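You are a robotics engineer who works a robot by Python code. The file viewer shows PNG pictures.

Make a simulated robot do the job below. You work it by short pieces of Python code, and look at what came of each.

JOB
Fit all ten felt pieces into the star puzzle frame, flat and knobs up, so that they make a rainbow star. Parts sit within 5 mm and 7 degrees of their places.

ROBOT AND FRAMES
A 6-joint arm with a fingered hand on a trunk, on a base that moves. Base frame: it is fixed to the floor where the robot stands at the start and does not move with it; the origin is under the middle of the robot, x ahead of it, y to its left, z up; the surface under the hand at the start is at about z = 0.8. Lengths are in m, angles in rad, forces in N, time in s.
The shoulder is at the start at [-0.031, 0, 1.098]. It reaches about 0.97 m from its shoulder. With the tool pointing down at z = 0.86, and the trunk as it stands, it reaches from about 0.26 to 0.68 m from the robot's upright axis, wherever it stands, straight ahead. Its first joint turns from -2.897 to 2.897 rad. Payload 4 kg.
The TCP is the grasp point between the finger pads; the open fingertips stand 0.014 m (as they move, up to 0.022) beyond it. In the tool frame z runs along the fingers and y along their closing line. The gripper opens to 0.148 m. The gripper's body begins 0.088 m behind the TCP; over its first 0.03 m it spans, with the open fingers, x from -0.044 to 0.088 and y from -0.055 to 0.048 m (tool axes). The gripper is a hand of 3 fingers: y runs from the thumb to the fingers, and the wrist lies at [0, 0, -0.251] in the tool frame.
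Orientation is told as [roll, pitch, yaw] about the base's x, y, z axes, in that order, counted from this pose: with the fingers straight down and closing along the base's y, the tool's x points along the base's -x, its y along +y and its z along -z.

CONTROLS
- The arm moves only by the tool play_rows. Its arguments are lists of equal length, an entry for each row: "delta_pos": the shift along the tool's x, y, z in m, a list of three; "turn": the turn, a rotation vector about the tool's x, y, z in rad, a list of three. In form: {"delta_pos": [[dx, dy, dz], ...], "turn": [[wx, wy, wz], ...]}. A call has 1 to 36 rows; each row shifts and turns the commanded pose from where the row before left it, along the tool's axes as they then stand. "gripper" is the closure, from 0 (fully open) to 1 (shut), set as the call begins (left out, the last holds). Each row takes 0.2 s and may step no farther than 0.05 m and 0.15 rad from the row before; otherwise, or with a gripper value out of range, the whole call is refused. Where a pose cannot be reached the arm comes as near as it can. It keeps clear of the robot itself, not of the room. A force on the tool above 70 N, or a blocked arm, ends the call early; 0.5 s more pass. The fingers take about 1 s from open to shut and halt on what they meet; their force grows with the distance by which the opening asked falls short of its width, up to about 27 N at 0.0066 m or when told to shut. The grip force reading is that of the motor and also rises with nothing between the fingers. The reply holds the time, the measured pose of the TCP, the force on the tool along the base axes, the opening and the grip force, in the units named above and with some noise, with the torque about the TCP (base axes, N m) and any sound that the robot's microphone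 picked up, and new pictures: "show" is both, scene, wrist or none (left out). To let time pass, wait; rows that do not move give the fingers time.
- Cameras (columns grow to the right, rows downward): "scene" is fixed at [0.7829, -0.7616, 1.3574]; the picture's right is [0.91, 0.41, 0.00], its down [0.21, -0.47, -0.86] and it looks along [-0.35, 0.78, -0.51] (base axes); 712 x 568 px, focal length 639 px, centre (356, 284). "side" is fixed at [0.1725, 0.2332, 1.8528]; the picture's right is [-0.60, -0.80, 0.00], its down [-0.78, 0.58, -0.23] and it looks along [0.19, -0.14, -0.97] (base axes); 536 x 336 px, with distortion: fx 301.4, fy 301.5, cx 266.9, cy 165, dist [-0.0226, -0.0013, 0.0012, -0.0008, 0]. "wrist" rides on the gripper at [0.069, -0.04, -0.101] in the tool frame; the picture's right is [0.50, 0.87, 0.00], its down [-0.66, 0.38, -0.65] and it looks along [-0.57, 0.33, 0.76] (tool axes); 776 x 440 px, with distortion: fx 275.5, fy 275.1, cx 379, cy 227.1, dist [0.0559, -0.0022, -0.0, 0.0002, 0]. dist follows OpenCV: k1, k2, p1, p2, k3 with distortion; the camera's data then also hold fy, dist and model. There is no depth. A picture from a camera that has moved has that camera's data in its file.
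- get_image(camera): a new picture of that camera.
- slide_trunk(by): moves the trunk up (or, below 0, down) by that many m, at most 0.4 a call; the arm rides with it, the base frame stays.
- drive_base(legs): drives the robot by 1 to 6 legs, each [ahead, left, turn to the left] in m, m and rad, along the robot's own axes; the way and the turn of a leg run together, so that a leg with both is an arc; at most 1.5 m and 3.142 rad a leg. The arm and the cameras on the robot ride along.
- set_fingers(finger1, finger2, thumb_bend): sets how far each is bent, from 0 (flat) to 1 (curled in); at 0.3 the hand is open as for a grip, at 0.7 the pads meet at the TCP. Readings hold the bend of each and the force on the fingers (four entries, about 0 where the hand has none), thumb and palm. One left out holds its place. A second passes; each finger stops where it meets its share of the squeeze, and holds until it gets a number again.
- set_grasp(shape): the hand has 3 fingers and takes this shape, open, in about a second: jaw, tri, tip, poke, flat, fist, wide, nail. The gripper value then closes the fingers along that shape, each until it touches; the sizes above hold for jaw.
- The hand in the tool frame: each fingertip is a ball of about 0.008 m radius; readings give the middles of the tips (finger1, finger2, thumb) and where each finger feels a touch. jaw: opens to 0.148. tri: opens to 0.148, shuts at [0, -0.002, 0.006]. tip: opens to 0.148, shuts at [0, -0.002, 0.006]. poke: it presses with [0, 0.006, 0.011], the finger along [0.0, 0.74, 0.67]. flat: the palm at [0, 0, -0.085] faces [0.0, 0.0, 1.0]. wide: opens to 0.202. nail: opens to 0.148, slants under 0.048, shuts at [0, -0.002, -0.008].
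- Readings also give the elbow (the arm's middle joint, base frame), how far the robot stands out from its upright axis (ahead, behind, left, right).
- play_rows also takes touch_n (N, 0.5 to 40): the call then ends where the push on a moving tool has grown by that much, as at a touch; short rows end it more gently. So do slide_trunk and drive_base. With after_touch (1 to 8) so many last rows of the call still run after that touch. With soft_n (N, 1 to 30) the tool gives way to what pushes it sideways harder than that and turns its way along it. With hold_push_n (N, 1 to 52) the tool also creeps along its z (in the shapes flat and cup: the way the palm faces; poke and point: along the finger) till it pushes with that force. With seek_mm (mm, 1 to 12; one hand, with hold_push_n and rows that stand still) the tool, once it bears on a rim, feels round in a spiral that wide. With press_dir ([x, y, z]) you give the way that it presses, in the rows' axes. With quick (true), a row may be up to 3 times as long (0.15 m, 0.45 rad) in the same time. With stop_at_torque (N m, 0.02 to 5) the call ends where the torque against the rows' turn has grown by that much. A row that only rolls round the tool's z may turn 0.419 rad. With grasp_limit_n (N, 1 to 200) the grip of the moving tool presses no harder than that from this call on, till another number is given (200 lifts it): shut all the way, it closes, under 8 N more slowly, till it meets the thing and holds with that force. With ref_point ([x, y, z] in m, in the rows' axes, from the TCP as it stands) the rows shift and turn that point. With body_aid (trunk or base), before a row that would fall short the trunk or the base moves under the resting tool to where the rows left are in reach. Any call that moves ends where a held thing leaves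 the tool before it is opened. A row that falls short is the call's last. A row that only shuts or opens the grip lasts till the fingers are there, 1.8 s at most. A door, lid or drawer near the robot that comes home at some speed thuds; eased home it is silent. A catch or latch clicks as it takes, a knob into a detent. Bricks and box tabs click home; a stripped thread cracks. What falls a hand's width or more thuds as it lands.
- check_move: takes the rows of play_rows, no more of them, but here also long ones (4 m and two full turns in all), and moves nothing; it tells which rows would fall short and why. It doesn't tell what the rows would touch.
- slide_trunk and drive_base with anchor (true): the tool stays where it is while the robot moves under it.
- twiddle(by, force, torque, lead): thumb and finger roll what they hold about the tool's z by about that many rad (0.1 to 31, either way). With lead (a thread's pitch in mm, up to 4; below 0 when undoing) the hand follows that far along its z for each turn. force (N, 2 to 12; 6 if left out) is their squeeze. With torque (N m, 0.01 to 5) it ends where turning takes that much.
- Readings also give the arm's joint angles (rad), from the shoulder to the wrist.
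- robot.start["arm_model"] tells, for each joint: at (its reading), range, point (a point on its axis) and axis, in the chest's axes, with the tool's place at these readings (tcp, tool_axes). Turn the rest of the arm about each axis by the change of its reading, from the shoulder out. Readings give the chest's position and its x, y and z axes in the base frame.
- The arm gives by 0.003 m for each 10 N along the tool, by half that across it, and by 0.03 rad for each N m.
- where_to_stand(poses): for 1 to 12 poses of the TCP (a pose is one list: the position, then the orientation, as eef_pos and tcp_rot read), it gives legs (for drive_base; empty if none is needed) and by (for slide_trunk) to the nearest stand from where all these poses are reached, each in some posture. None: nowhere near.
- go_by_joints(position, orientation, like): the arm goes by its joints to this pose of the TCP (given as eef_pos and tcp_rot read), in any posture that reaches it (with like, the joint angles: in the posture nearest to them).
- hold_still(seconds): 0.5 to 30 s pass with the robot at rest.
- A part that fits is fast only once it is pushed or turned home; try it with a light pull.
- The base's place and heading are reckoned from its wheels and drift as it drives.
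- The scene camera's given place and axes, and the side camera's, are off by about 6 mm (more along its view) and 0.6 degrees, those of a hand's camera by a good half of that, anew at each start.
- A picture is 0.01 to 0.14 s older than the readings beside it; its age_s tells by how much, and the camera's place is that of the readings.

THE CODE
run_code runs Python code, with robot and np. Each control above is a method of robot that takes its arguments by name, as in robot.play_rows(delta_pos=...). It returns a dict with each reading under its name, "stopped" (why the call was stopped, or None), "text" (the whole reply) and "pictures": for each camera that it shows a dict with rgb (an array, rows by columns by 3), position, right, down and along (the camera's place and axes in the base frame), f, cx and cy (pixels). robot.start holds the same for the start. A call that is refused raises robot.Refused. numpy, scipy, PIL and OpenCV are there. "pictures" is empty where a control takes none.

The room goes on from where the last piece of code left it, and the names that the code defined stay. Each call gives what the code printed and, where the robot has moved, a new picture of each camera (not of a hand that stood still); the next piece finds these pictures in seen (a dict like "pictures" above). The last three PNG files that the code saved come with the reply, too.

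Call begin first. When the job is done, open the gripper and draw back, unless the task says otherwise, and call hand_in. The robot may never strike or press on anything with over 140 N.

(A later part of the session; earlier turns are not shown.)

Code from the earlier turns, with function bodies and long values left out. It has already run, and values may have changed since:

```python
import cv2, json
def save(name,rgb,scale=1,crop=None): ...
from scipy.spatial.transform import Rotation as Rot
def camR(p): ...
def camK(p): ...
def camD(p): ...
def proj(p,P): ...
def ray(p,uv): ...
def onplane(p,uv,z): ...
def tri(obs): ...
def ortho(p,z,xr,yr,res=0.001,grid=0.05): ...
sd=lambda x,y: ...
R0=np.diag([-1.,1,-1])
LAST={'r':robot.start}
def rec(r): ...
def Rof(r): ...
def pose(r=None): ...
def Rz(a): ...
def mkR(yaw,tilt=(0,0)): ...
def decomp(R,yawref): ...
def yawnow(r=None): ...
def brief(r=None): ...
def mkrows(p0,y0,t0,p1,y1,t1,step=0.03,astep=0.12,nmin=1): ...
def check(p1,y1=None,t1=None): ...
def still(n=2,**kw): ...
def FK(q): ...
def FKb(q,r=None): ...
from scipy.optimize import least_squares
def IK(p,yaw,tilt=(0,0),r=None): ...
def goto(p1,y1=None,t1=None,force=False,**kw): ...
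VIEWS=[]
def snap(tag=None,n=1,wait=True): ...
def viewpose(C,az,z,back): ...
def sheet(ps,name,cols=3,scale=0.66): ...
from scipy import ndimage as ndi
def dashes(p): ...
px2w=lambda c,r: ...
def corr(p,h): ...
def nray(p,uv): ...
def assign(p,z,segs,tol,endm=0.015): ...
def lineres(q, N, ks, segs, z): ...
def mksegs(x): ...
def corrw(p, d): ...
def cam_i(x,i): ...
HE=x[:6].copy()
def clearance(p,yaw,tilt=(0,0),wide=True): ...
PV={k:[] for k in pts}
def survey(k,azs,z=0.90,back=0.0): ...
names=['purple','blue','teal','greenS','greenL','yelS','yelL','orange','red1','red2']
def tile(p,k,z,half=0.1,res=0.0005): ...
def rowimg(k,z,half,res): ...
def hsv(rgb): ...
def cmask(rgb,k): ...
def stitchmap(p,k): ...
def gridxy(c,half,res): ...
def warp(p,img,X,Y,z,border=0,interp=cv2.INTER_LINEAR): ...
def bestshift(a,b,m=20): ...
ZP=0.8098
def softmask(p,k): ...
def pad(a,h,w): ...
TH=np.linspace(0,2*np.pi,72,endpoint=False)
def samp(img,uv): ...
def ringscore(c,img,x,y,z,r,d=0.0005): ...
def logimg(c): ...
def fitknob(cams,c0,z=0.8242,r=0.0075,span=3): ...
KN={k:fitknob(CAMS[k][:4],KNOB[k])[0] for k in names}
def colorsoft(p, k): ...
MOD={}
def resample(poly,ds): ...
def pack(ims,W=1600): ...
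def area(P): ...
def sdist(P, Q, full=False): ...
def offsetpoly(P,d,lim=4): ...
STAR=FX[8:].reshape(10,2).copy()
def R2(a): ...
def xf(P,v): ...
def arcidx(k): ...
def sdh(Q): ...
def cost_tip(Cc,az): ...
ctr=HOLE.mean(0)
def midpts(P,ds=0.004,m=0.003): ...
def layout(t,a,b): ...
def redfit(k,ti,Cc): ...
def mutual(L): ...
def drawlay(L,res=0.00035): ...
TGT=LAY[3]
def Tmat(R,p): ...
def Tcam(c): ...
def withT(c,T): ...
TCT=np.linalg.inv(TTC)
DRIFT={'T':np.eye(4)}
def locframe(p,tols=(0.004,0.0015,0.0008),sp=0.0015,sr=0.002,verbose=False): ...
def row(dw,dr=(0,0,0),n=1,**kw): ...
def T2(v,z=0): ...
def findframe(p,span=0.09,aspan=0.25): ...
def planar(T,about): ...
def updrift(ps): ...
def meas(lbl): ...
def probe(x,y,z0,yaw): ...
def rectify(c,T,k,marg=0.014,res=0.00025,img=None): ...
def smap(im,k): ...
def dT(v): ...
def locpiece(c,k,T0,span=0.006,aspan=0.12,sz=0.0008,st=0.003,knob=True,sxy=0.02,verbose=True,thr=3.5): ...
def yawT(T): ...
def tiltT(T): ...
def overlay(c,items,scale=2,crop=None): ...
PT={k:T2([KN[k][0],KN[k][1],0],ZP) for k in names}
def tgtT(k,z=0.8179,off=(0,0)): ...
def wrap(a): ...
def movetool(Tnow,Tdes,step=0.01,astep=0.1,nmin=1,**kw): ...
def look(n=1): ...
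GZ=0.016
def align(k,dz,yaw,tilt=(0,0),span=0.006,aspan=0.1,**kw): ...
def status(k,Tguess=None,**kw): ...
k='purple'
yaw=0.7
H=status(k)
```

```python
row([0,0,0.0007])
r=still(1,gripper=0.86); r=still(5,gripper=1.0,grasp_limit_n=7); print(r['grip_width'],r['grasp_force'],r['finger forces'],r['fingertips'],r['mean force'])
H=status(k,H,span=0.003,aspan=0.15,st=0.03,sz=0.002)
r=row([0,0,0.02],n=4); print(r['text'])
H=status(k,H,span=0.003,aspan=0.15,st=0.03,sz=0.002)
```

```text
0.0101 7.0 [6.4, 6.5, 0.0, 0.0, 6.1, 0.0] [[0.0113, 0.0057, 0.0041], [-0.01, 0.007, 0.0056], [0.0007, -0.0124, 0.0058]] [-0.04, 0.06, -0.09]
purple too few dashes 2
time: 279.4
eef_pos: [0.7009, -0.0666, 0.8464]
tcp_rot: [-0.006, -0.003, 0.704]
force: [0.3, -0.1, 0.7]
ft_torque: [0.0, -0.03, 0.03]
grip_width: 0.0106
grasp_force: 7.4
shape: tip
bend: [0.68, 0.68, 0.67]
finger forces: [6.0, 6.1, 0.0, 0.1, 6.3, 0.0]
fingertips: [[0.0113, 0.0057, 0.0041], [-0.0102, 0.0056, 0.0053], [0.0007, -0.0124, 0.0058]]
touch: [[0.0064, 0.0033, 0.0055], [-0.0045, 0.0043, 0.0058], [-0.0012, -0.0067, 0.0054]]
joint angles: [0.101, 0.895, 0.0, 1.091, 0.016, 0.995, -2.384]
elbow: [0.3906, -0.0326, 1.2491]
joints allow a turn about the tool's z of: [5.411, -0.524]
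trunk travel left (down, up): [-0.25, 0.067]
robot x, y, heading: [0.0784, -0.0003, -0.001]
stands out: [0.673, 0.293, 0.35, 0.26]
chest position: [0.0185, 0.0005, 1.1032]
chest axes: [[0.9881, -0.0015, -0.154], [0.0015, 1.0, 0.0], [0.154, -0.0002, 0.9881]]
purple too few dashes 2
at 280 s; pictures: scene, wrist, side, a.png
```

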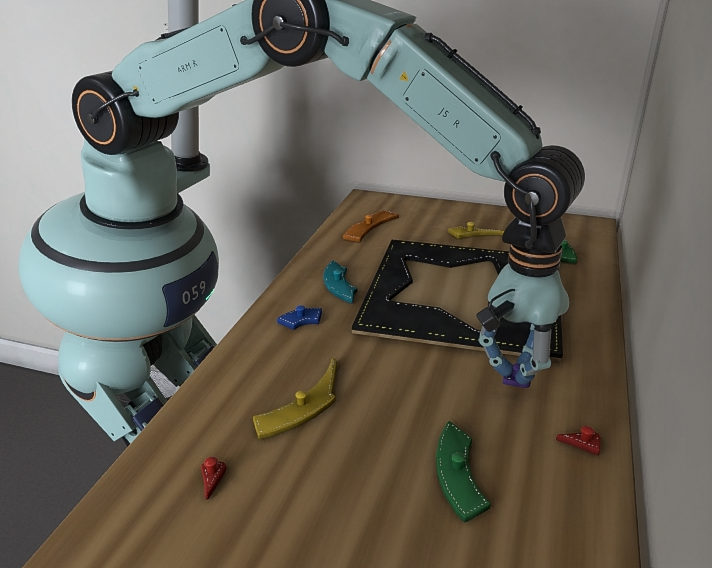

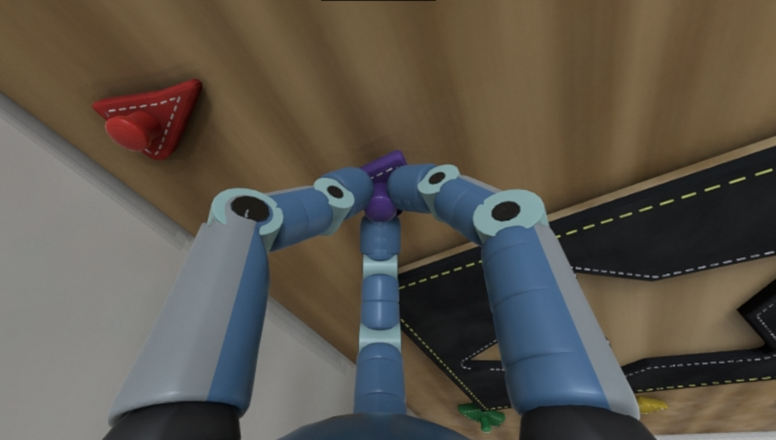

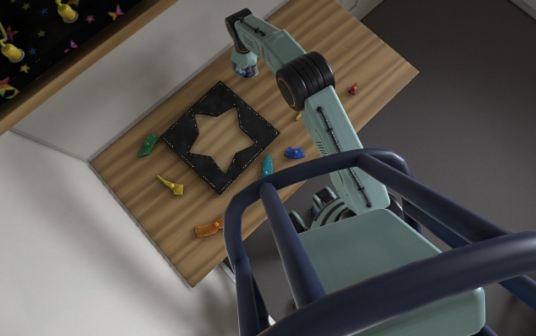

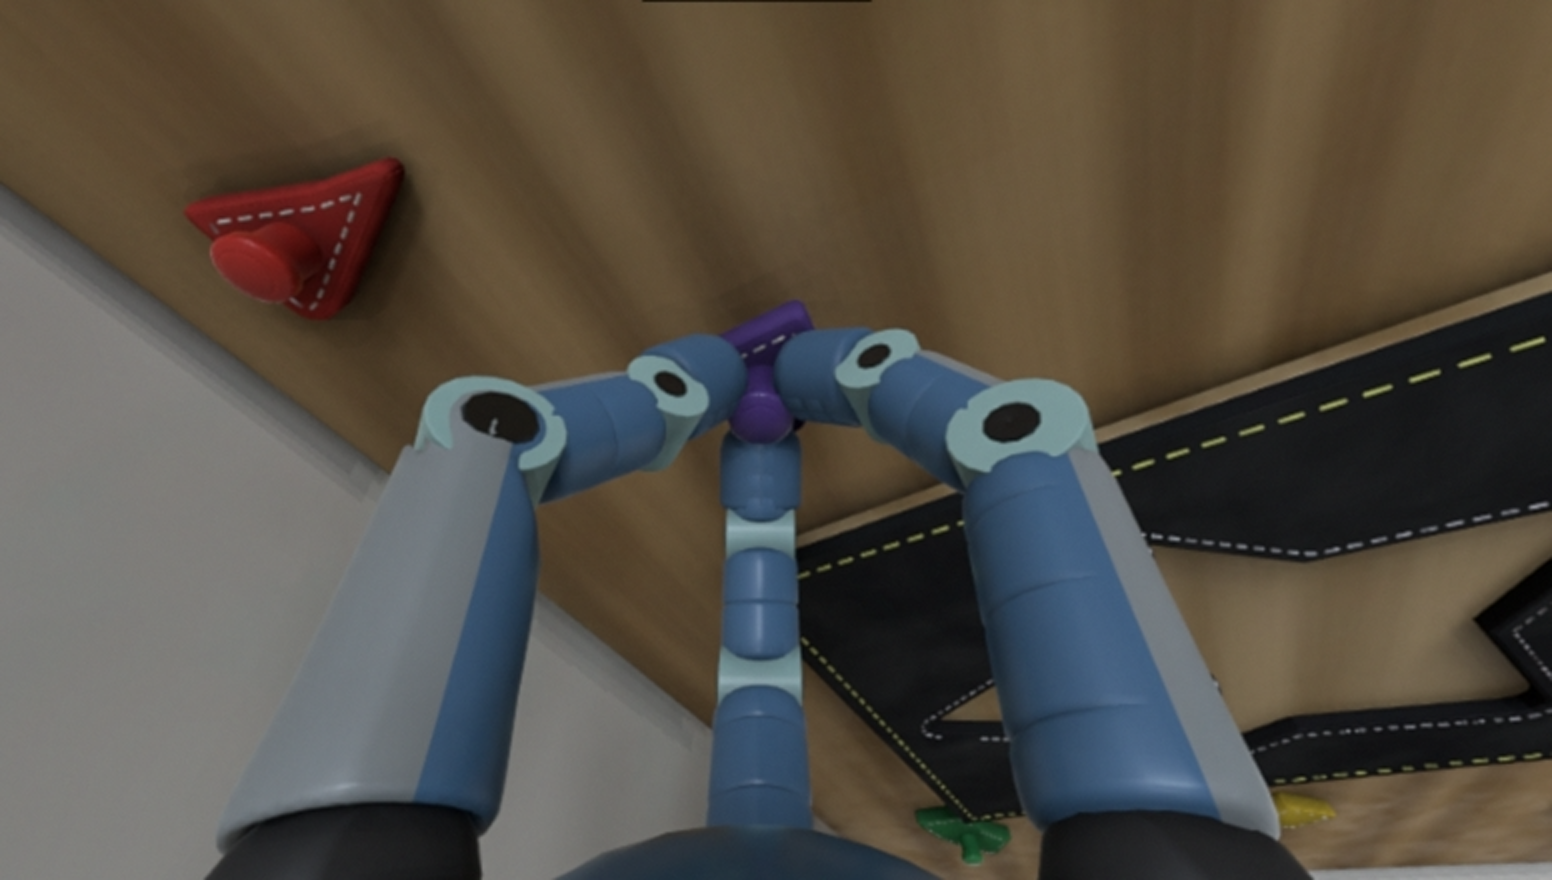

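```python
c=corr(LAST['p'],HE); REDV=[c]
H=Tmat(R0.T@Rz(-0.710),[-0.0003,-0.0003,0.0157])
def ringobs(c,T,lg=None):
    # edge points of the knob's cap, as rays
    lg=logimg(c) if lg is None else lg; rs=np.arange(0.0058,0.0093,0.0001); th=TH[::2]
    L=np.stack([rs[None]*np.cos(th)[:,None],rs[None]*np.sin(th)[:,None],np.full((len(th),len(rs)),0.0144)],-1)
    W=L@T[:3,:3].T+T[:3,3]; pr=samp(lg,proj(c,W)); g=np.linalg.norm(ndi.gaussian_filter1d(pr,2,axis=1,order=1),axis=2)
    b=g.argmax(1); ok=(b>2)&(b<len(rs)-3)&(g.max(1)>0.012)
    return W[np.arange(len(th)),b][ok]-c['position']
def ov2(c,k,T,scale=8,half=60):
    im=overlay(c,[(k,T,(255,255,255))],scale); D=MOD[k]['dash']
    for u in (proj(c,np.c_[D,0*D[:,0]]@T[:3,:3].T+T[:3,3])+.5)*scale-.5: cv2.circle(im,(int(u[0]),int(u[1])),3,(255,0,0),-1)
    u=(proj(c,T[:3,3])*scale).astype(int); h=half*scale
    return im[max(0,u[1]-h):u[1]+h,u[0]-h:u[0]+h]
T=Tcam(c)@TCT@H
save('a.png',ov2(c,k,T))
```

```text
at 280 s; pictures: a.png
```

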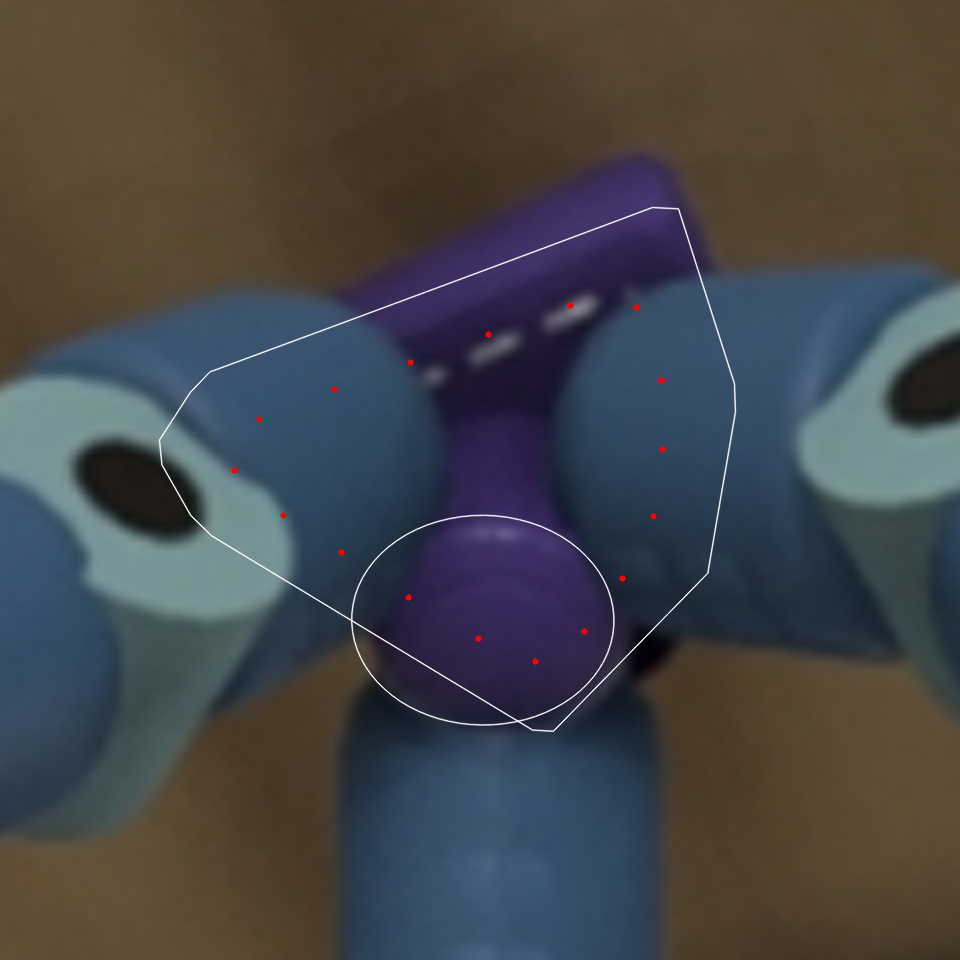

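```python
def smap(im,k):
    g=im.astype(np.float32).min(2); se=cv2.getStructuringElement(cv2.MORPH_ELLIPSE,(13,13))
    op=np.dstack([cv2.morphologyEx(im[...,i],cv2.MORPH_OPEN,se) for i in range(3)])
    th=g-cv2.morphologyEx(g,cv2.MORPH_OPEN,se)
    ok=cv2.blur(cmask(op,k).astype(np.float32),(11,11))>0.6
    return cv2.GaussianBlur(th*ok,(0,0),1.6),ok
def locpiece(c,k,T0,span=0.006,aspan=0.12,sz=0.0008,st=0.003,sxy=0.02,sa=0.3,verbose=True,thr=3.5,nmin=3):
    m=MOD[k]; D=m['dash']; res=0.00025; v=np.zeros(6)
    if span>0:
        im,hi=rectify(c,T0,k,0.008+span+aspan*0.08); S,ok=smap(im,k); S=cv2.GaussianBlur(np.minimum(S,15),(0,0),1.5); best=(-1,)
        g=np.arange(-span,span+1e-6,0.0005); Sh=np.array(np.meshgrid(g,g)).reshape(2,-1).T; da=0.0005/np.linalg.norm(D,axis=1).max()
        for a in np.arange(-aspan,aspan+1e-6,da):
            Q=(D@R2(a).T)[None]+Sh[:,None]; i=np.clip(((hi[0]-Q[...,0])/res+.5).astype(int),0,S.shape[0]-1); j=np.clip(((hi[1]-Q[...,1])/res+.5).astype(int),0,S.shape[1]-1)
            sc=S[i,j].sum(1); b=sc.argmax()
            if sc[b]>best[0]: best=(sc[b],np.r_[Sh[b],a])
        v[[0,1,5]]=best[1]
    T=T0@dT(v)
    for it,win in enumerate((0.0016,0.0012,0.0009)):
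        im,hi=rectify(c,T,k,0.008); S,ok=smap(im,k); ob=[];ix=[]; w_=int(win/res); ok=cv2.erode(ok.astype(np.uint8),np.ones((7,7)))
        for n_,d in enumerate(D):
            i=int(round((hi[0]-d[0])/res)); j=int(round((hi[1]-d[1])/res)); sub=S[i-w_:i+w_+1,j-w_:j+w_+1]; a,b=np.unravel_index(sub.argmax(),sub.shape)
            i+=a-w_; j+=b-w_
            if S[i,j]<thr or not ok[i,j] or S[i,j]<S[i-2:i+3,j-2:j+3].max()*0.9: continue
            yy,xx=np.mgrid[i-8:i+9,j-8:j+9]; w=np.maximum(S[i-8:i+9,j-8:j+9]-0.5*S[i,j],0)*(np.hypot(yy-i,xx-j)<8.5)
            ob.append([hi[0]-res*(w*yy).sum()/w.sum(),hi[1]-res*(w*xx).sum()/w.sum(),0]); ix.append(n_)
        if len(ix)<nmin: print(k,'too few dashes',len(ix)); return None,dict(n=len(ix))
        Wd=np.array(ob)@T[:3,:3].T+T[:3,3]-c['position']; tn=m['tan'][ix]; nn=np.c_[tn[:,1],-tn[:,0]]
        def f(v):
            Ti=np.linalg.inv(T0@dT(v)); o=Ti[:3,:3]@c['position']+Ti[:3,3]; d=Wd@Ti[:3,:3].T; e=(o+d*(-o[2]/d[:,2])[:,None])[:,:2]-D[ix]
            kn=(dT(v)@[0,0,0.01,1])[:2]
            return np.r_[(e*nn).sum(1)/0.00012,(e*tn).sum(1)/0.0003,kn/sxy,v[2]/sz,v[3:5]/st,v[5]/sa]
        o=least_squares(f,v,loss='soft_l1',f_scale=1.5,x_scale=[.001,.001,.001,.01,.01,.01]); v=o.x; T=T0@dT(v)
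    sd=np.sqrt(np.diag(np.linalg.inv(o.jac.T@o.jac)))
    info=dict(n=len(ix),rms=float(np.median(abs(o.fun[:len(ix)]))*0.12*1.48),sd=sd,ix=ix)
    if verbose: print(k,'n=%d/%d rms=%.2fmm'%(len(ix),len(D),info['rms']),'pos',np.round(T[:3,3]*1e3,1),'yaw %.3f'%yawT(T),'tilt',np.round(tiltT(T),3),'sd',np.round(sd*1e3,1))
    return T,info
FCXY=np.array([0.0004,0.0004])
def showH(H): print('  in tool',np.round(H[:3,3]*1e3,2),'axis',np.round(H[:3,2],3),'yaw %.3f'%np.arctan2(H[1,0],-H[0,0]))
def inhand(c,k,H0,span=0.001,aspan=0.15,**kw):
    Tt=Tcam(c)@TCT; a=dict(sz=0.0008,st=0.02,sxy=0.0004,nmin=2); a.update(kw)
    T,info=locpiece(c,k,Tt@H0,span,aspan,**a)
    if T is None: return None
    H=np.linalg.inv(Tt)@T; showH(H); return H
H0=H.copy(); H0[:2,3]=FCXY
H=inhand(c,k,H0); save('a.png',ov2(c,k,Tcam(c)@TCT@H))
```

```text
purple too few dashes 1
Traceback (most recent call last):
  File "code36", line 46, in <module>
    H=inhand(c,k,H0); save('a.png',ov2(c,k,Tcam(c)@TCT@H))
                                           ~~~~~~~~~~~^~
ValueError: matmul: Input operand 1 does not have enough dimensions (has 0, gufunc core with signature (n?,k),(k,m?)->(n?,m?) requires 1)
at 280 s; pictures: none, as the robot has not moved
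```

```python
im,hi=rectify(c,Tcam(c)@TCT@H0,k,0.008); S,ok=smap(im,k)
h,s_,v=hsv(im)
save('a.png',np.hstack([im,np.dstack([ok*255]*3).astype(np.uint8),np.dstack([np.clip(S*8,0,255)]*3).astype(np.uint8)]),3)
print(np.round(h[90,70:130:3]),np.round(s_[90,70:130:3],2),np.round(v[90,70:130:3],2))
```

```text
[256. 256. 256. 255. 256. 256. 255. 257. 258. 258. 257. 256. 256. 258. 256. 257. 255. 257. 258. 253.] [0.55 0.52 0.47 0.52 0.58 0.57 0.57 0.58 0.57 0.58 0.57 0.57 0.57 0.58 0.58 0.58 0.57 0.57 0.55 0.55] [0.4  0.42 0.45 0.41 0.37 0.36 0.35 0.34 0.33 0.33 0.32 0.31 0.31 0.28 0.23 0.2  0.19 0.19 0.19 0.19]
at 280 s; pictures: a.png
```

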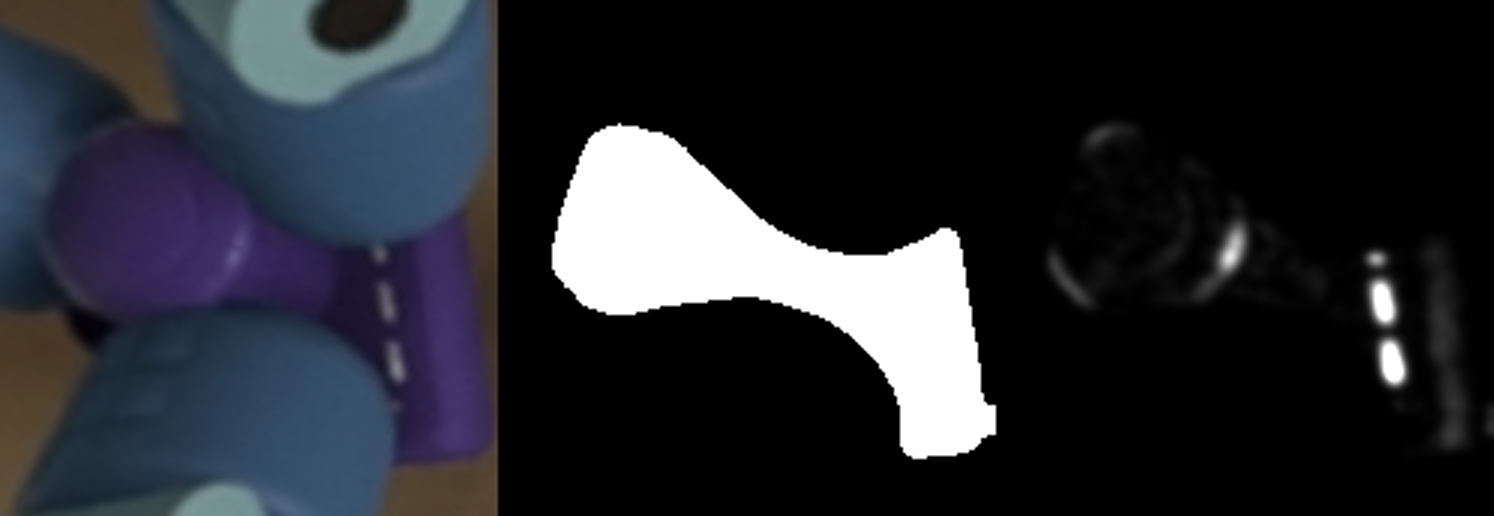

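```python
def locpiece(c,k,T0,span=0.006,aspan=0.12,sz=0.0008,st=0.003,sxy=0.02,sa=0.3,verbose=True,thr=3.5,nmin=3,er=3):
    m=MOD[k]; D=m['dash']; res=0.00025; v=np.zeros(6)
    if span>0:
        im,hi=rectify(c,T0,k,0.008+span+aspan*0.08); S,ok=smap(im,k); S=cv2.GaussianBlur(np.minimum(S,15),(0,0),1.5); best=(-1,)
        g=np.arange(-span,span+1e-6,0.0005); Sh=np.array(np.meshgrid(g,g)).reshape(2,-1).T; da=0.0005/np.linalg.norm(D,axis=1).max()
        for a in np.arange(-aspan,aspan+1e-6,da):
            Q=(D@R2(a).T)[None]+Sh[:,None]; i=np.clip(((hi[0]-Q[...,0])/res+.5).astype(int),0,S.shape[0]-1); j=np.clip(((hi[1]-Q[...,1])/res+.5).astype(int),0,S.shape[1]-1)
            sc=S[i,j].sum(1); b=sc.argmax()
            if sc[b]>best[0]: best=(sc[b],np.r_[Sh[b],a])
        v[[0,1,5]]=best[1]
    T=T0@dT(v)
    for it,win in enumerate((0.0016,0.0012,0.0009)):
        im,hi=rectify(c,T,k,0.008); S,ok=smap(im,k); ob=[];ix=[]; w_=int(win/res); ok=cv2.erode(ok.astype(np.uint8),np.ones((er,er)))
        # hide what the knob covers
        Ti=np.linalg.inv(T); o=Ti[:3,:3]@c['position']+Ti[:3,3]; hid=np.zeros(len(D),bool)
        for z in np.arange(0,0.0171,0.002):
            hid|=np.linalg.norm(D+(o[:2]-D)*z/o[2],axis=1)<(0.0085 if z>0.011 else 0.006)
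        for n_,d in enumerate(D):
            if hid[n_]: continue
            i=int(round((hi[0]-d[0])/res)); j=int(round((hi[1]-d[1])/res)); sub=S[i-w_:i+w_+1,j-w_:j+w_+1]; a,b=np.unravel_index(sub.argmax(),sub.shape)
            i+=a-w_; j+=b-w_
            if S[i,j]<thr or not ok[i,j] or S[i,j]<S[i-2:i+3,j-2:j+3].max()*0.9: continue
            yy,xx=np.mgrid[i-8:i+9,j-8:j+9]; w=np.maximum(S[i-8:i+9,j-8:j+9]-0.5*S[i,j],0)*(np.hypot(yy-i,xx-j)<8.5)
            ob.append([hi[0]-res*(w*yy).sum()/w.sum(),hi[1]-res*(w*xx).sum()/w.sum(),0]); ix.append(n_)
        if len(ix)<nmin: print(k,'too few dashes',len(ix)); return None,dict(n=len(ix))
        Wd=np.array(ob)@T[:3,:3].T+T[:3,3]-c['position']; tn=m['tan'][ix]; nn=np.c_[tn[:,1],-tn[:,0]]
        def f(v):
            Ti=np.linalg.inv(T0@dT(v)); o=Ti[:3,:3]@c['position']+Ti[:3,3]; d=Wd@Ti[:3,:3].T; e=(o+d*(-o[2]/d[:,2])[:,None])[:,:2]-D[ix]
            kn=(dT(v)@[0,0,0.01,1])[:2]
            return np.r_[(e*nn).sum(1)/0.00012,(e*tn).sum(1)/0.0004,kn/sxy,v[2]/sz,v[3:5]/st,v[5]/sa]
        o=least_squares(f,v,loss='soft_l1',f_scale=1.5,x_scale=[.001,.001,.001,.01,.01,.01]); v=o.x; T=T0@dT(v)
    sd=np.sqrt(np.diag(np.linalg.inv(o.jac.T@o.jac)))
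    info=dict(n=len(ix),rms=float(np.median(abs(o.fun[:len(ix)]))*0.12*1.48),sd=sd,ix=ix)
    if verbose: print(k,'n=%d/%d rms=%.2fmm'%(len(ix),len(D),info['rms']),'pos',np.round(T[:3,3]*1e3,1),'yaw %.3f'%yawT(T),'tilt',np.round(tiltT(T),3),'sd',np.round(sd*1e3,1))
    return T,info
H1=inhand(c,k,H0@T2([0,0,0.13]),span=0); save('a.png',ov2(c,k,Tcam(c)@TCT@H1))
```

```text
purple n=2/17 rms=0.09mm pos [701.6 -65.4 831.6] yaw 0.081 tilt [ 0.003 -0.004] sd [ 0.4  0.5  0.8 20.3 19.9 30.8]
  in tool [ 0.14  0.94 14.73] axis [ 0.002 -0.005 -1.   ] yaw -0.622
at 280 s; pictures: a.png
```

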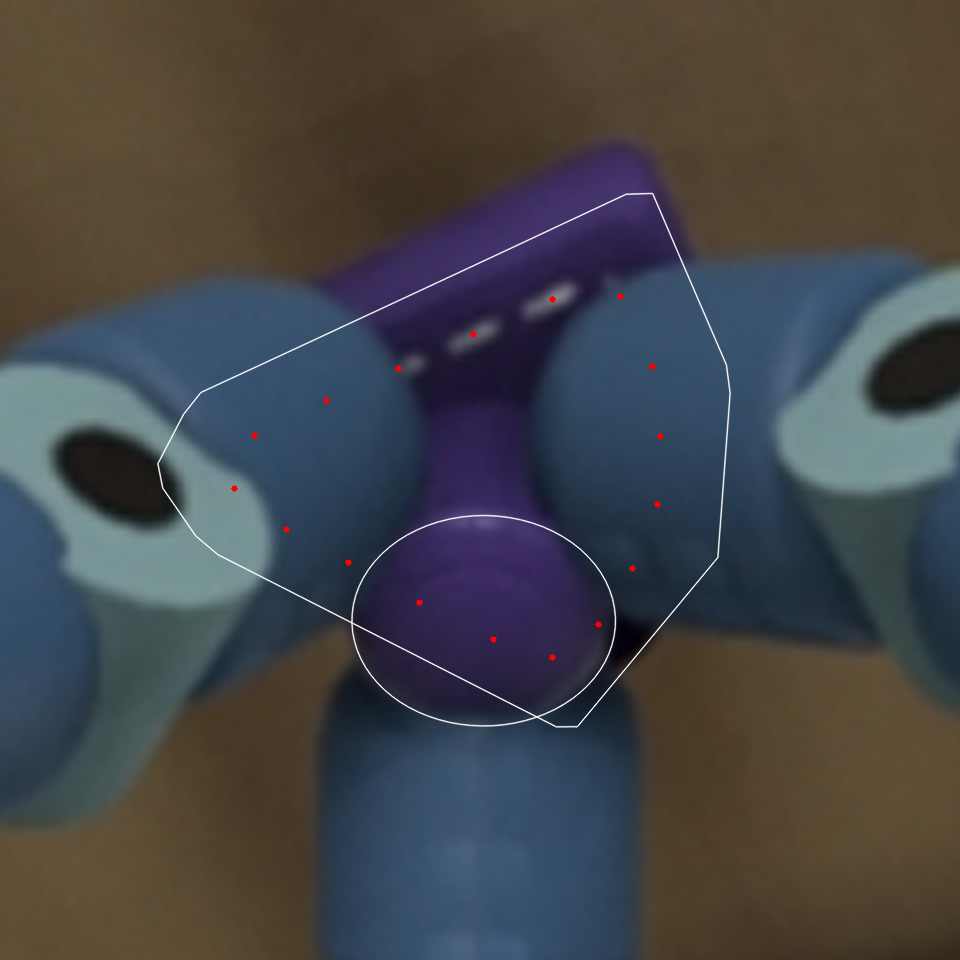

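```python
ZIN=0.8179
UP=(STAR[6]-ctr)/np.linalg.norm(STAR[6]-ctr)   # towards the purple tip (map frame)
ST={'H':H1}
DONE={}
def hover(k,H,yawref,z=0.885):
    Td=tgtT(k)@np.linalg.inv(H); y,t=decomp(Td[:3,:3],yawref); p0,_=pose()
    goto([p0[0],p0[1],z],None,None,quiet=True,step=0.015)
    return goto([Td[0,3],Td[1,3],z],y,(0,0),step=0.025,astep=0.11)
def plook(k,upd=True,refind=False,**kw):
    p=look(); c=locframe(p)
    if c['n']<25 or refind:
        M,v,sc,n=findframe(p); print('findframe',np.round(v,4),round(sc),n)
        if np.linalg.norm(v[:2])>0.004 or abs(v[2])>0.02: raise RuntimeError('frame seems moved')
    print(c['info'],'sd',np.round(c['sd'][:3]*1e3,2))
    if upd:
        a=dict(span=0); a.update(kw); H=inhand(c,k,ST['H'],**a)
        if H is not None: ST['H']=H
    Tt=Tcam(c)@TCT; T=Tt@ST['H']; e=T[:2,3]-TGT[k][:2]; ST.update(c=c,Tt=Tt,T=T)
    print('  => err along UP %.2f, across %.2f mm, dz %.2f, dyaw %.4f, tilt %s'%(e@UP*1e3,np.cross(UP,e)*1e3,(T[2,3]-ZIN)*1e3,wrap(yawT(T)-TGT[k][2]),np.round(tiltT(T),3)),'F',LAST['r'].get('mean force',LAST['r']['force']))
    return T
VP=np.array([-UP[1],UP[0]])
def pmove(k,up=0,ac=0,dz=0,dyaw=0,**kw):
    Td=T2(TGT[k]+np.r_[(UP*up+VP*ac)*1e-3,dyaw],ZIN+dz*1e-3)
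    return movetool(ST['Tt'],Td@np.linalg.inv(ST['H']),**kw)
def pshow(k,name='a.png',scale=3,crop=(130,0,630,330)):
    save(name,overlay(ST['c'],[(k,ST['T'],(255,255,255)),(k,T2(TGT[k],ZIN),(0,255,0))],scale,crop))
hover(k,H1,0.7-3.16)
plook(k,upd=False,refind=True); pmove(k,-4,0,25); plook(k,upd=False); pmove(k,-4,0,10); plook(k,upd=False); pshow(k); save('b.png',ov2(ST['c'],k,ST['T']))
```

```text
t 287.2 pos [0.4592, 0.2121, 0.886] yaw -2.536 tilt [-0.002 -0.003] F [-0.4, 0.2, 0.1] w 0.0096 gf 4.9 q [-0.492, 0.422, 0.0, 1.967, -0.133, 0.618, 1.56] 
findframe [ 0.  0. -0.] 95 120
frame n=89 rms=0.14px d=[ 0.1  0.3  0.  -1.  -0.7  0.8] sd [0.17 0.09 0.11]
  => err along UP 0.61, across -2.97 mm, dz 51.96, dyaw 0.0021, tilt [-0.008 -0.004] F [0.23, 0.01, 0.08]
frame n=81 rms=0.15px d=[-0.8  0.3  0.8  0.1  0.2  0.9] sd [0.16 0.08 0.09]
  => err along UP -5.15, across 1.40 mm, dz 24.99, dyaw -0.0064, tilt [ 0.    -0.001] F [-0.9, -0.32, -0.82]
frame n=85 rms=0.25px d=[ 0.2  1.3 -0.1 -0.1 -1.  -0.1] sd [0.14 0.07 0.09]
  => err along UP -4.29, across 1.15 mm, dz 9.86, dyaw 0.0022, tilt [-0.002  0.007] F [-0.13, -0.26, -0.15]
at 290 s; pictures: scene, wrist, side, a.png, b.png
```

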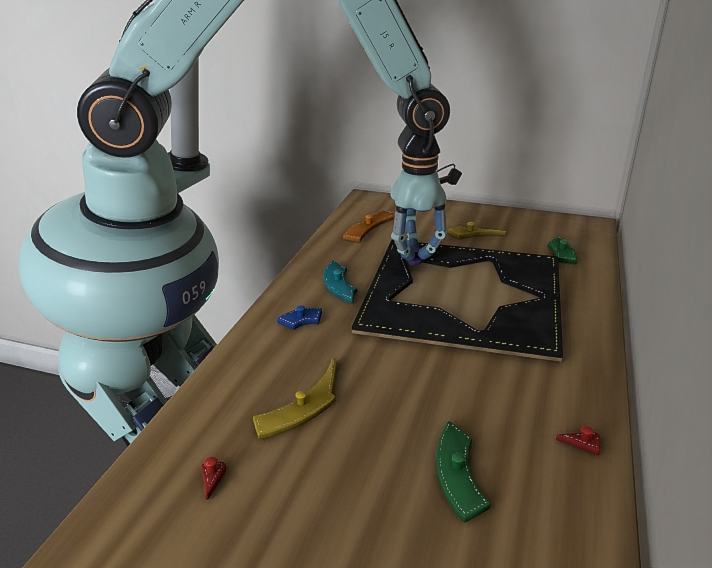

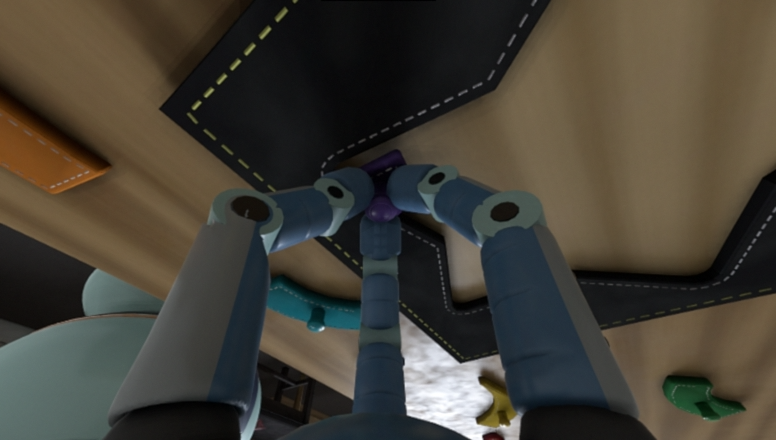

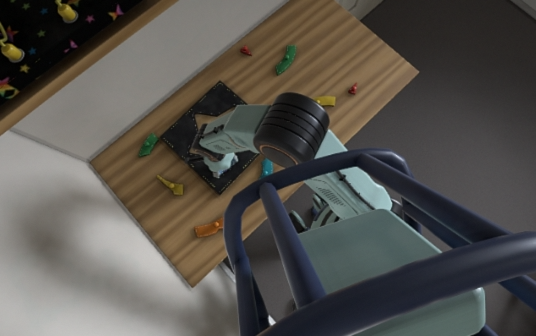

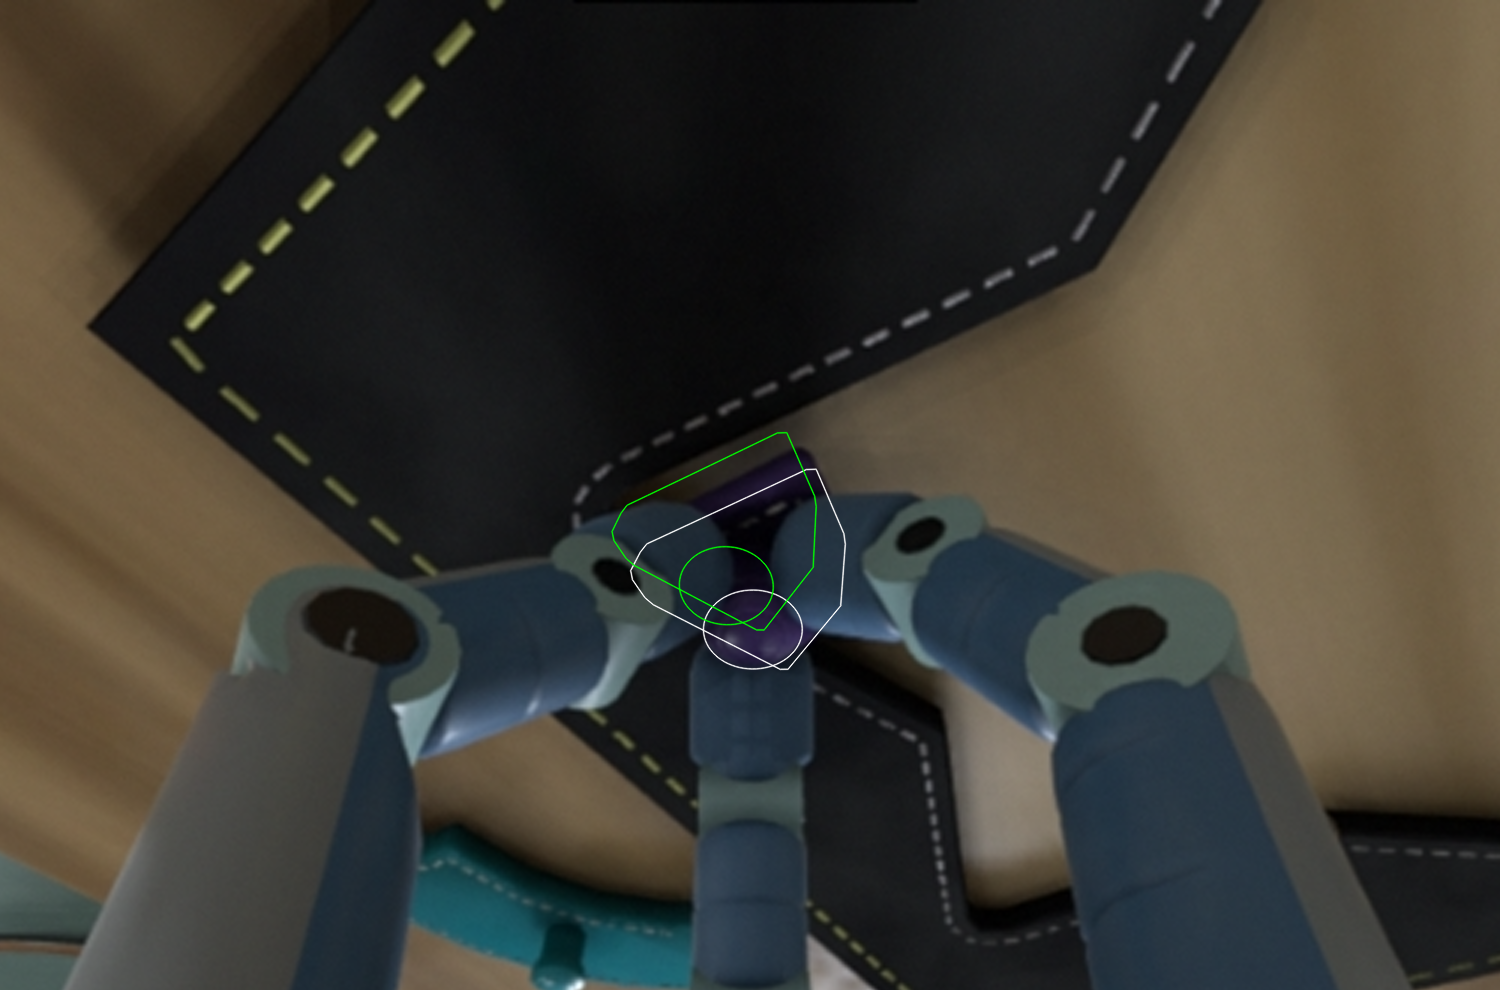

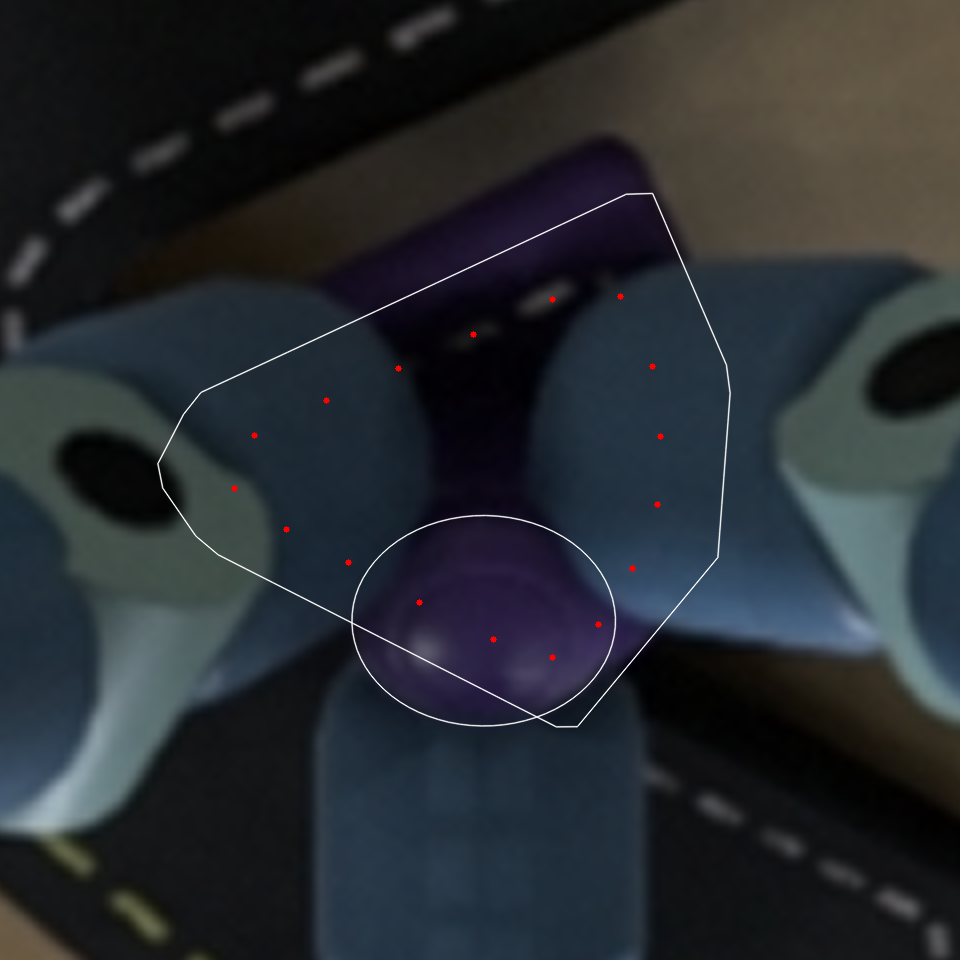

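```python
ST['H']=ST['H']@T2([0,0,0.045])
pmove(k,-4,0,1.5,step=0.002,touch_n=3); plook(k,upd=False)
pmove(k,-1,0,1.0,step=0.001,touch_n=3); plook(k,upd=False)
pmove(k,1,0,0.5,step=0.001,touch_n=3); still(3); plook(k,upd=False)
pshow(k); save('b.png',ov2(ST['c'],k,ST['T'])); print(LAST['r']['finger forces'])
```

```text
frame n=81 rms=0.25px d=[-0.1 -0.4  1.   0.7 -1.  -0.7] sd [0.13 0.06 0.09]
  => err along UP -2.94, across -0.20 mm, dz 2.39, dyaw 0.0037, tilt [ 0.003 -0.007] F [0.09, 0.03, -0.4]
frame n=72 rms=0.26px d=[ 0.1 -0.1  1.1  1.1  0.9  0.9] sd [0.14 0.07 0.1 ]
  => err along UP -0.94, across -0.92 mm, dz 0.20, dyaw -0.0049, tilt [0. 0.] F [-0.45, -0.24, 0.14]
frame n=73 rms=0.18px d=[-0.8 -0.4  0.6 -0.1 -2.1  0.7] sd [0.14 0.07 0.1 ]
  => err along UP 0.80, across -0.12 mm, dz 0.28, dyaw 0.0037, tilt [-0.  0.] F [0.17, -0.02, 0.12]
[4.7, 4.1, 0.1, 0.1, 4.1, 0.0]
at 295 s; pictures: scene, wrist, side, a.png, b.png
```

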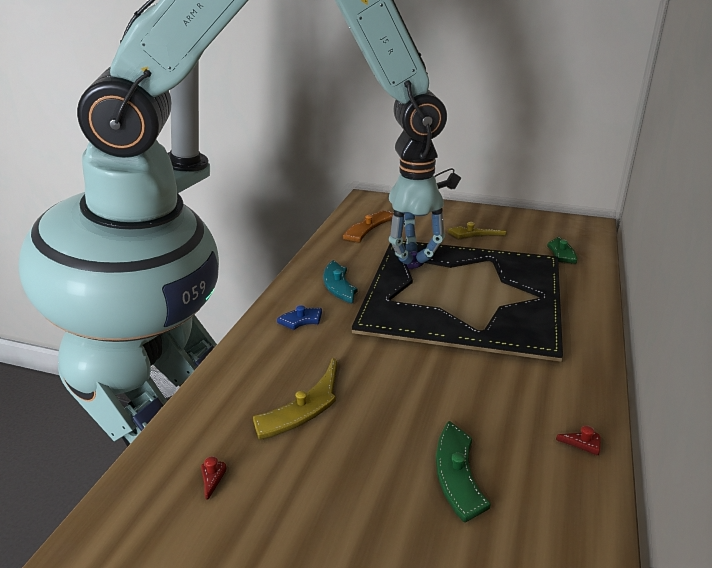

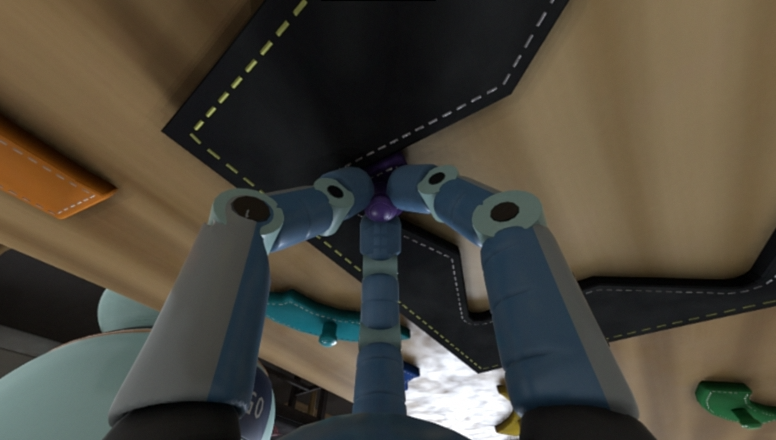

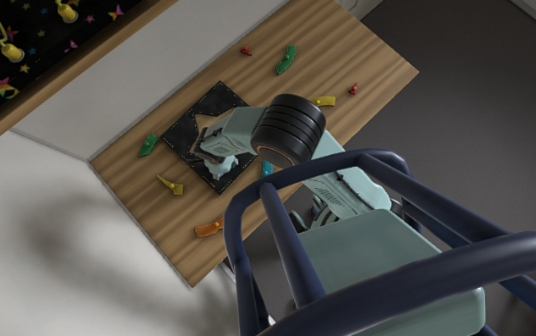

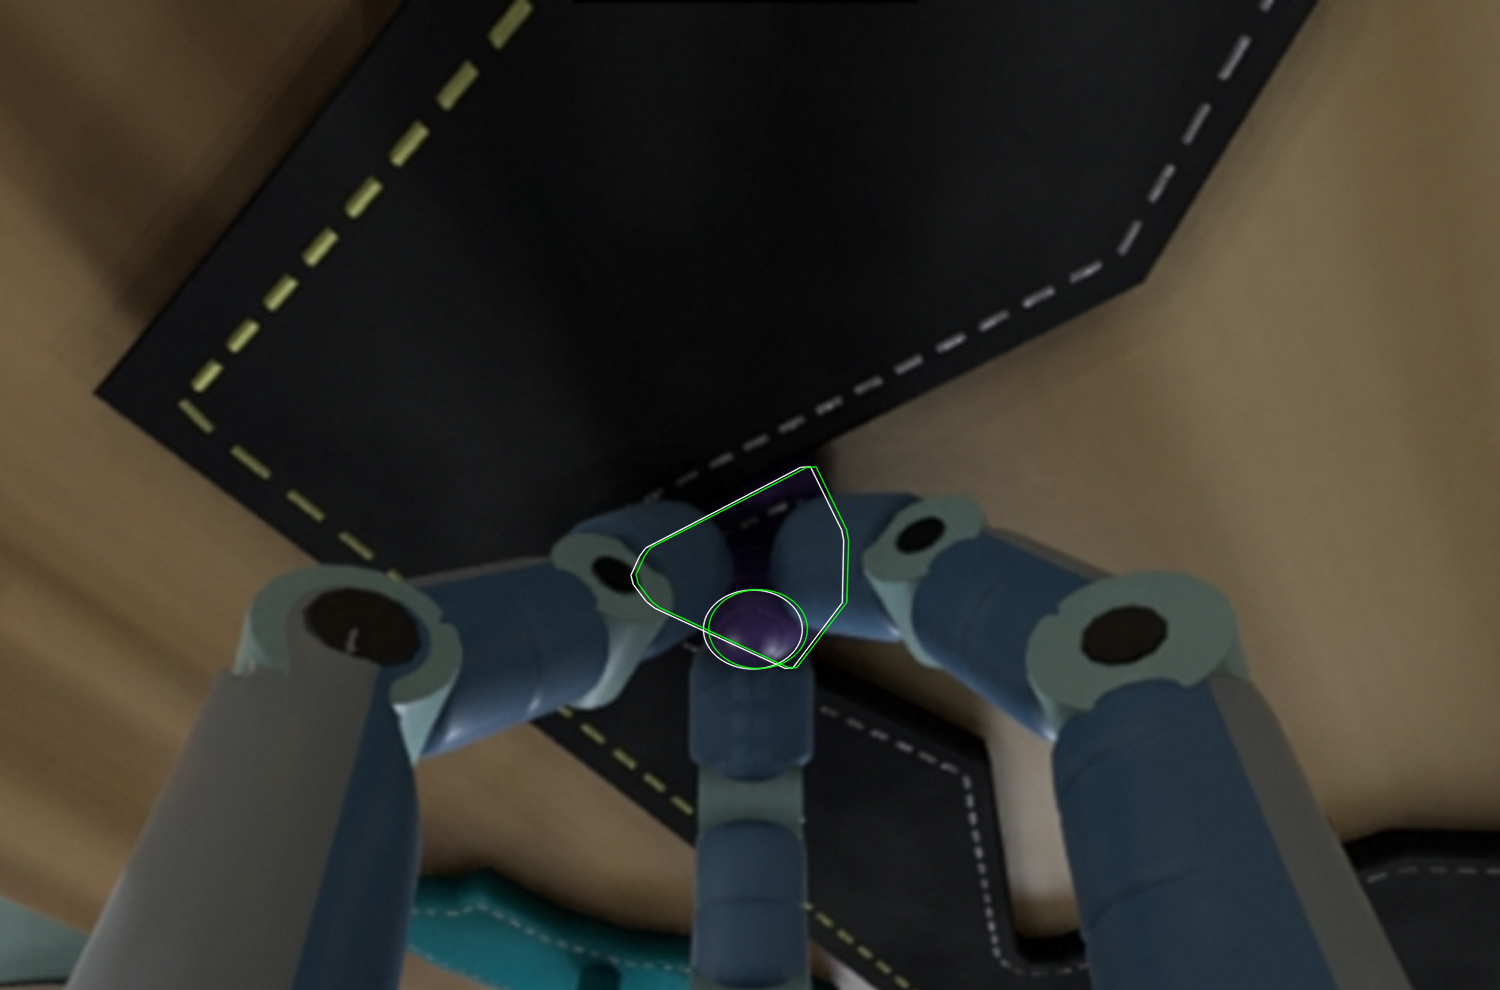

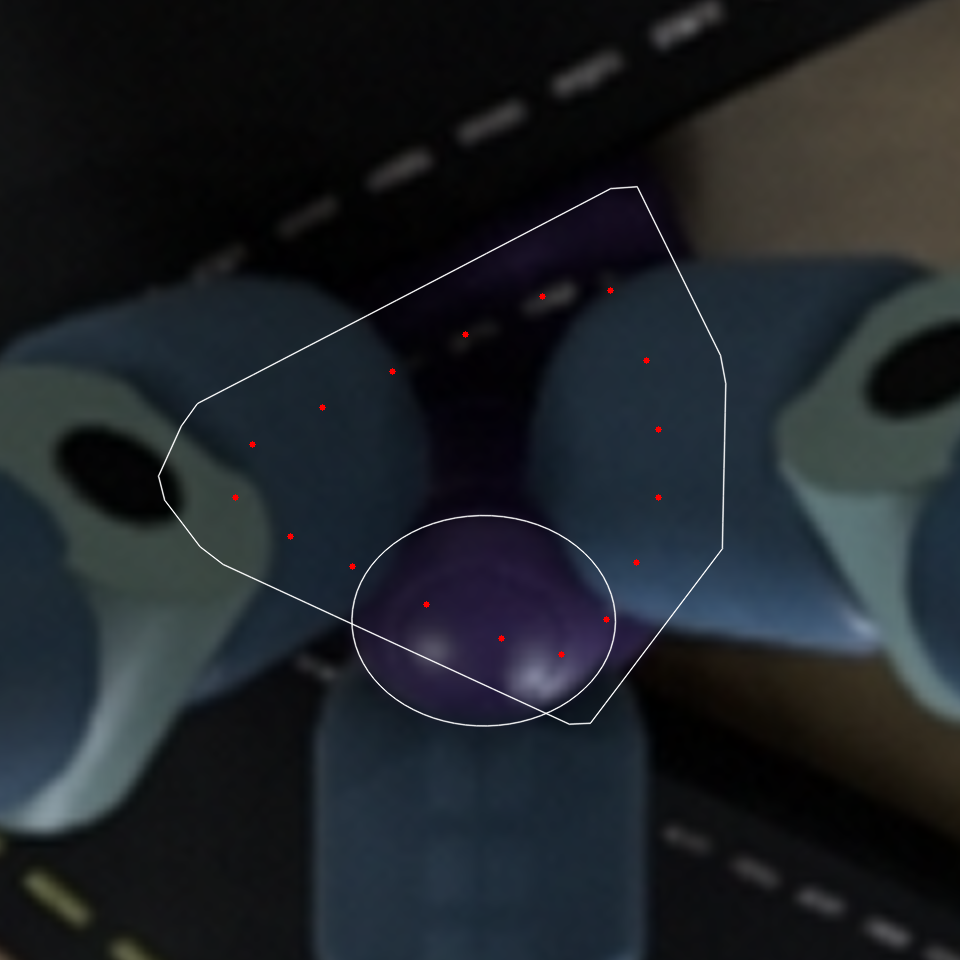

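```python
pmove(k,1.8,0,-0.3,step=0.001,touch_n=3); still(3); plook(k,upd=False)
def release(g=0.84,up=0.03):
    r=still(4,gripper=g); print('open',r['grip_width'],r['finger forces'])
    r=row([0,0,0.018],n=6); r=row([0,0,up],n=2)
release()
def inspect(ks,pos,yaw,show=True,n=2):
    goto(pos,yaw,(0,0),quiet=True); p=look(n); c=locframe(p,verbose=True); items=[]
    for k in ks:
        T0=DONE.get(k,T2(TGT[k],ZIN)); T0=T2([T0[0,3],T0[1,3],yawT(T0)],ZIN)
        T,info=locpiece(c,k,T0,0.003,0.1,sz=0.003,st=0.05,verbose=False)
        if T is None or info['n']<5: print(k,'not seen'); continue
        e=T[:2,3]-TGT[k][:2]
        print('%-7s n=%2d rms=%.2f up %.2f ac %.2f dz %.2f(%.1f) dyaw %.3f tilt %s(%.3f)'%(k,info['n'],info['rms'],e@UP*1e3,np.cross(UP,e)*1e3,(T[2,3]-ZIN)*1e3,info['sd'][2]*1e3,wrap(yawT(T)-TGT[k][2]),np.round(tiltT(T),3),info['sd'][3:5].max()))
        DONE[k]=T; items.append((k,T,(255,255,255)))
    if show: save('a.png',c['rgb'],2)
    return c
still(1,gripper=0.3)
c=inspect(['purple'],[0.47,0.20,0.88],0.9)
save('b.png',ortho(c,ZIN,(0.47,0.60),(0.12,0.25),0.00015,None))
```

```text
STOP stopped in row 2: the force on the tool changed by as much as was asked; the commanded pose now lies on the row's line, as far along as the tool got
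frame n=76 rms=0.32px d=[-0.9 -0.4  0.7  0.2 -2.8  1.1] sd [0.15 0.06 0.09]
  => err along UP 1.24, across -0.24 mm, dz 0.24, dyaw 0.0041, tilt [ 0. -0.] F [0.99, -0.17, 0.83]
open 0.0232 [0.1, 0.0, 0.1, 0.1, 0.0, 0.0]
frame n=87 rms=0.14px d=[ 0.6 -0.  -0.5 -0.8 -1.2  0.4]
purple  n=13 rms=0.06 up 0.58 ac -0.07 dz 0.50(0.7) dyaw -0.007 tilt [-0.024  0.01 ](0.018)
at 309 s; pictures: scene, wrist, side, a.png, b.png
```

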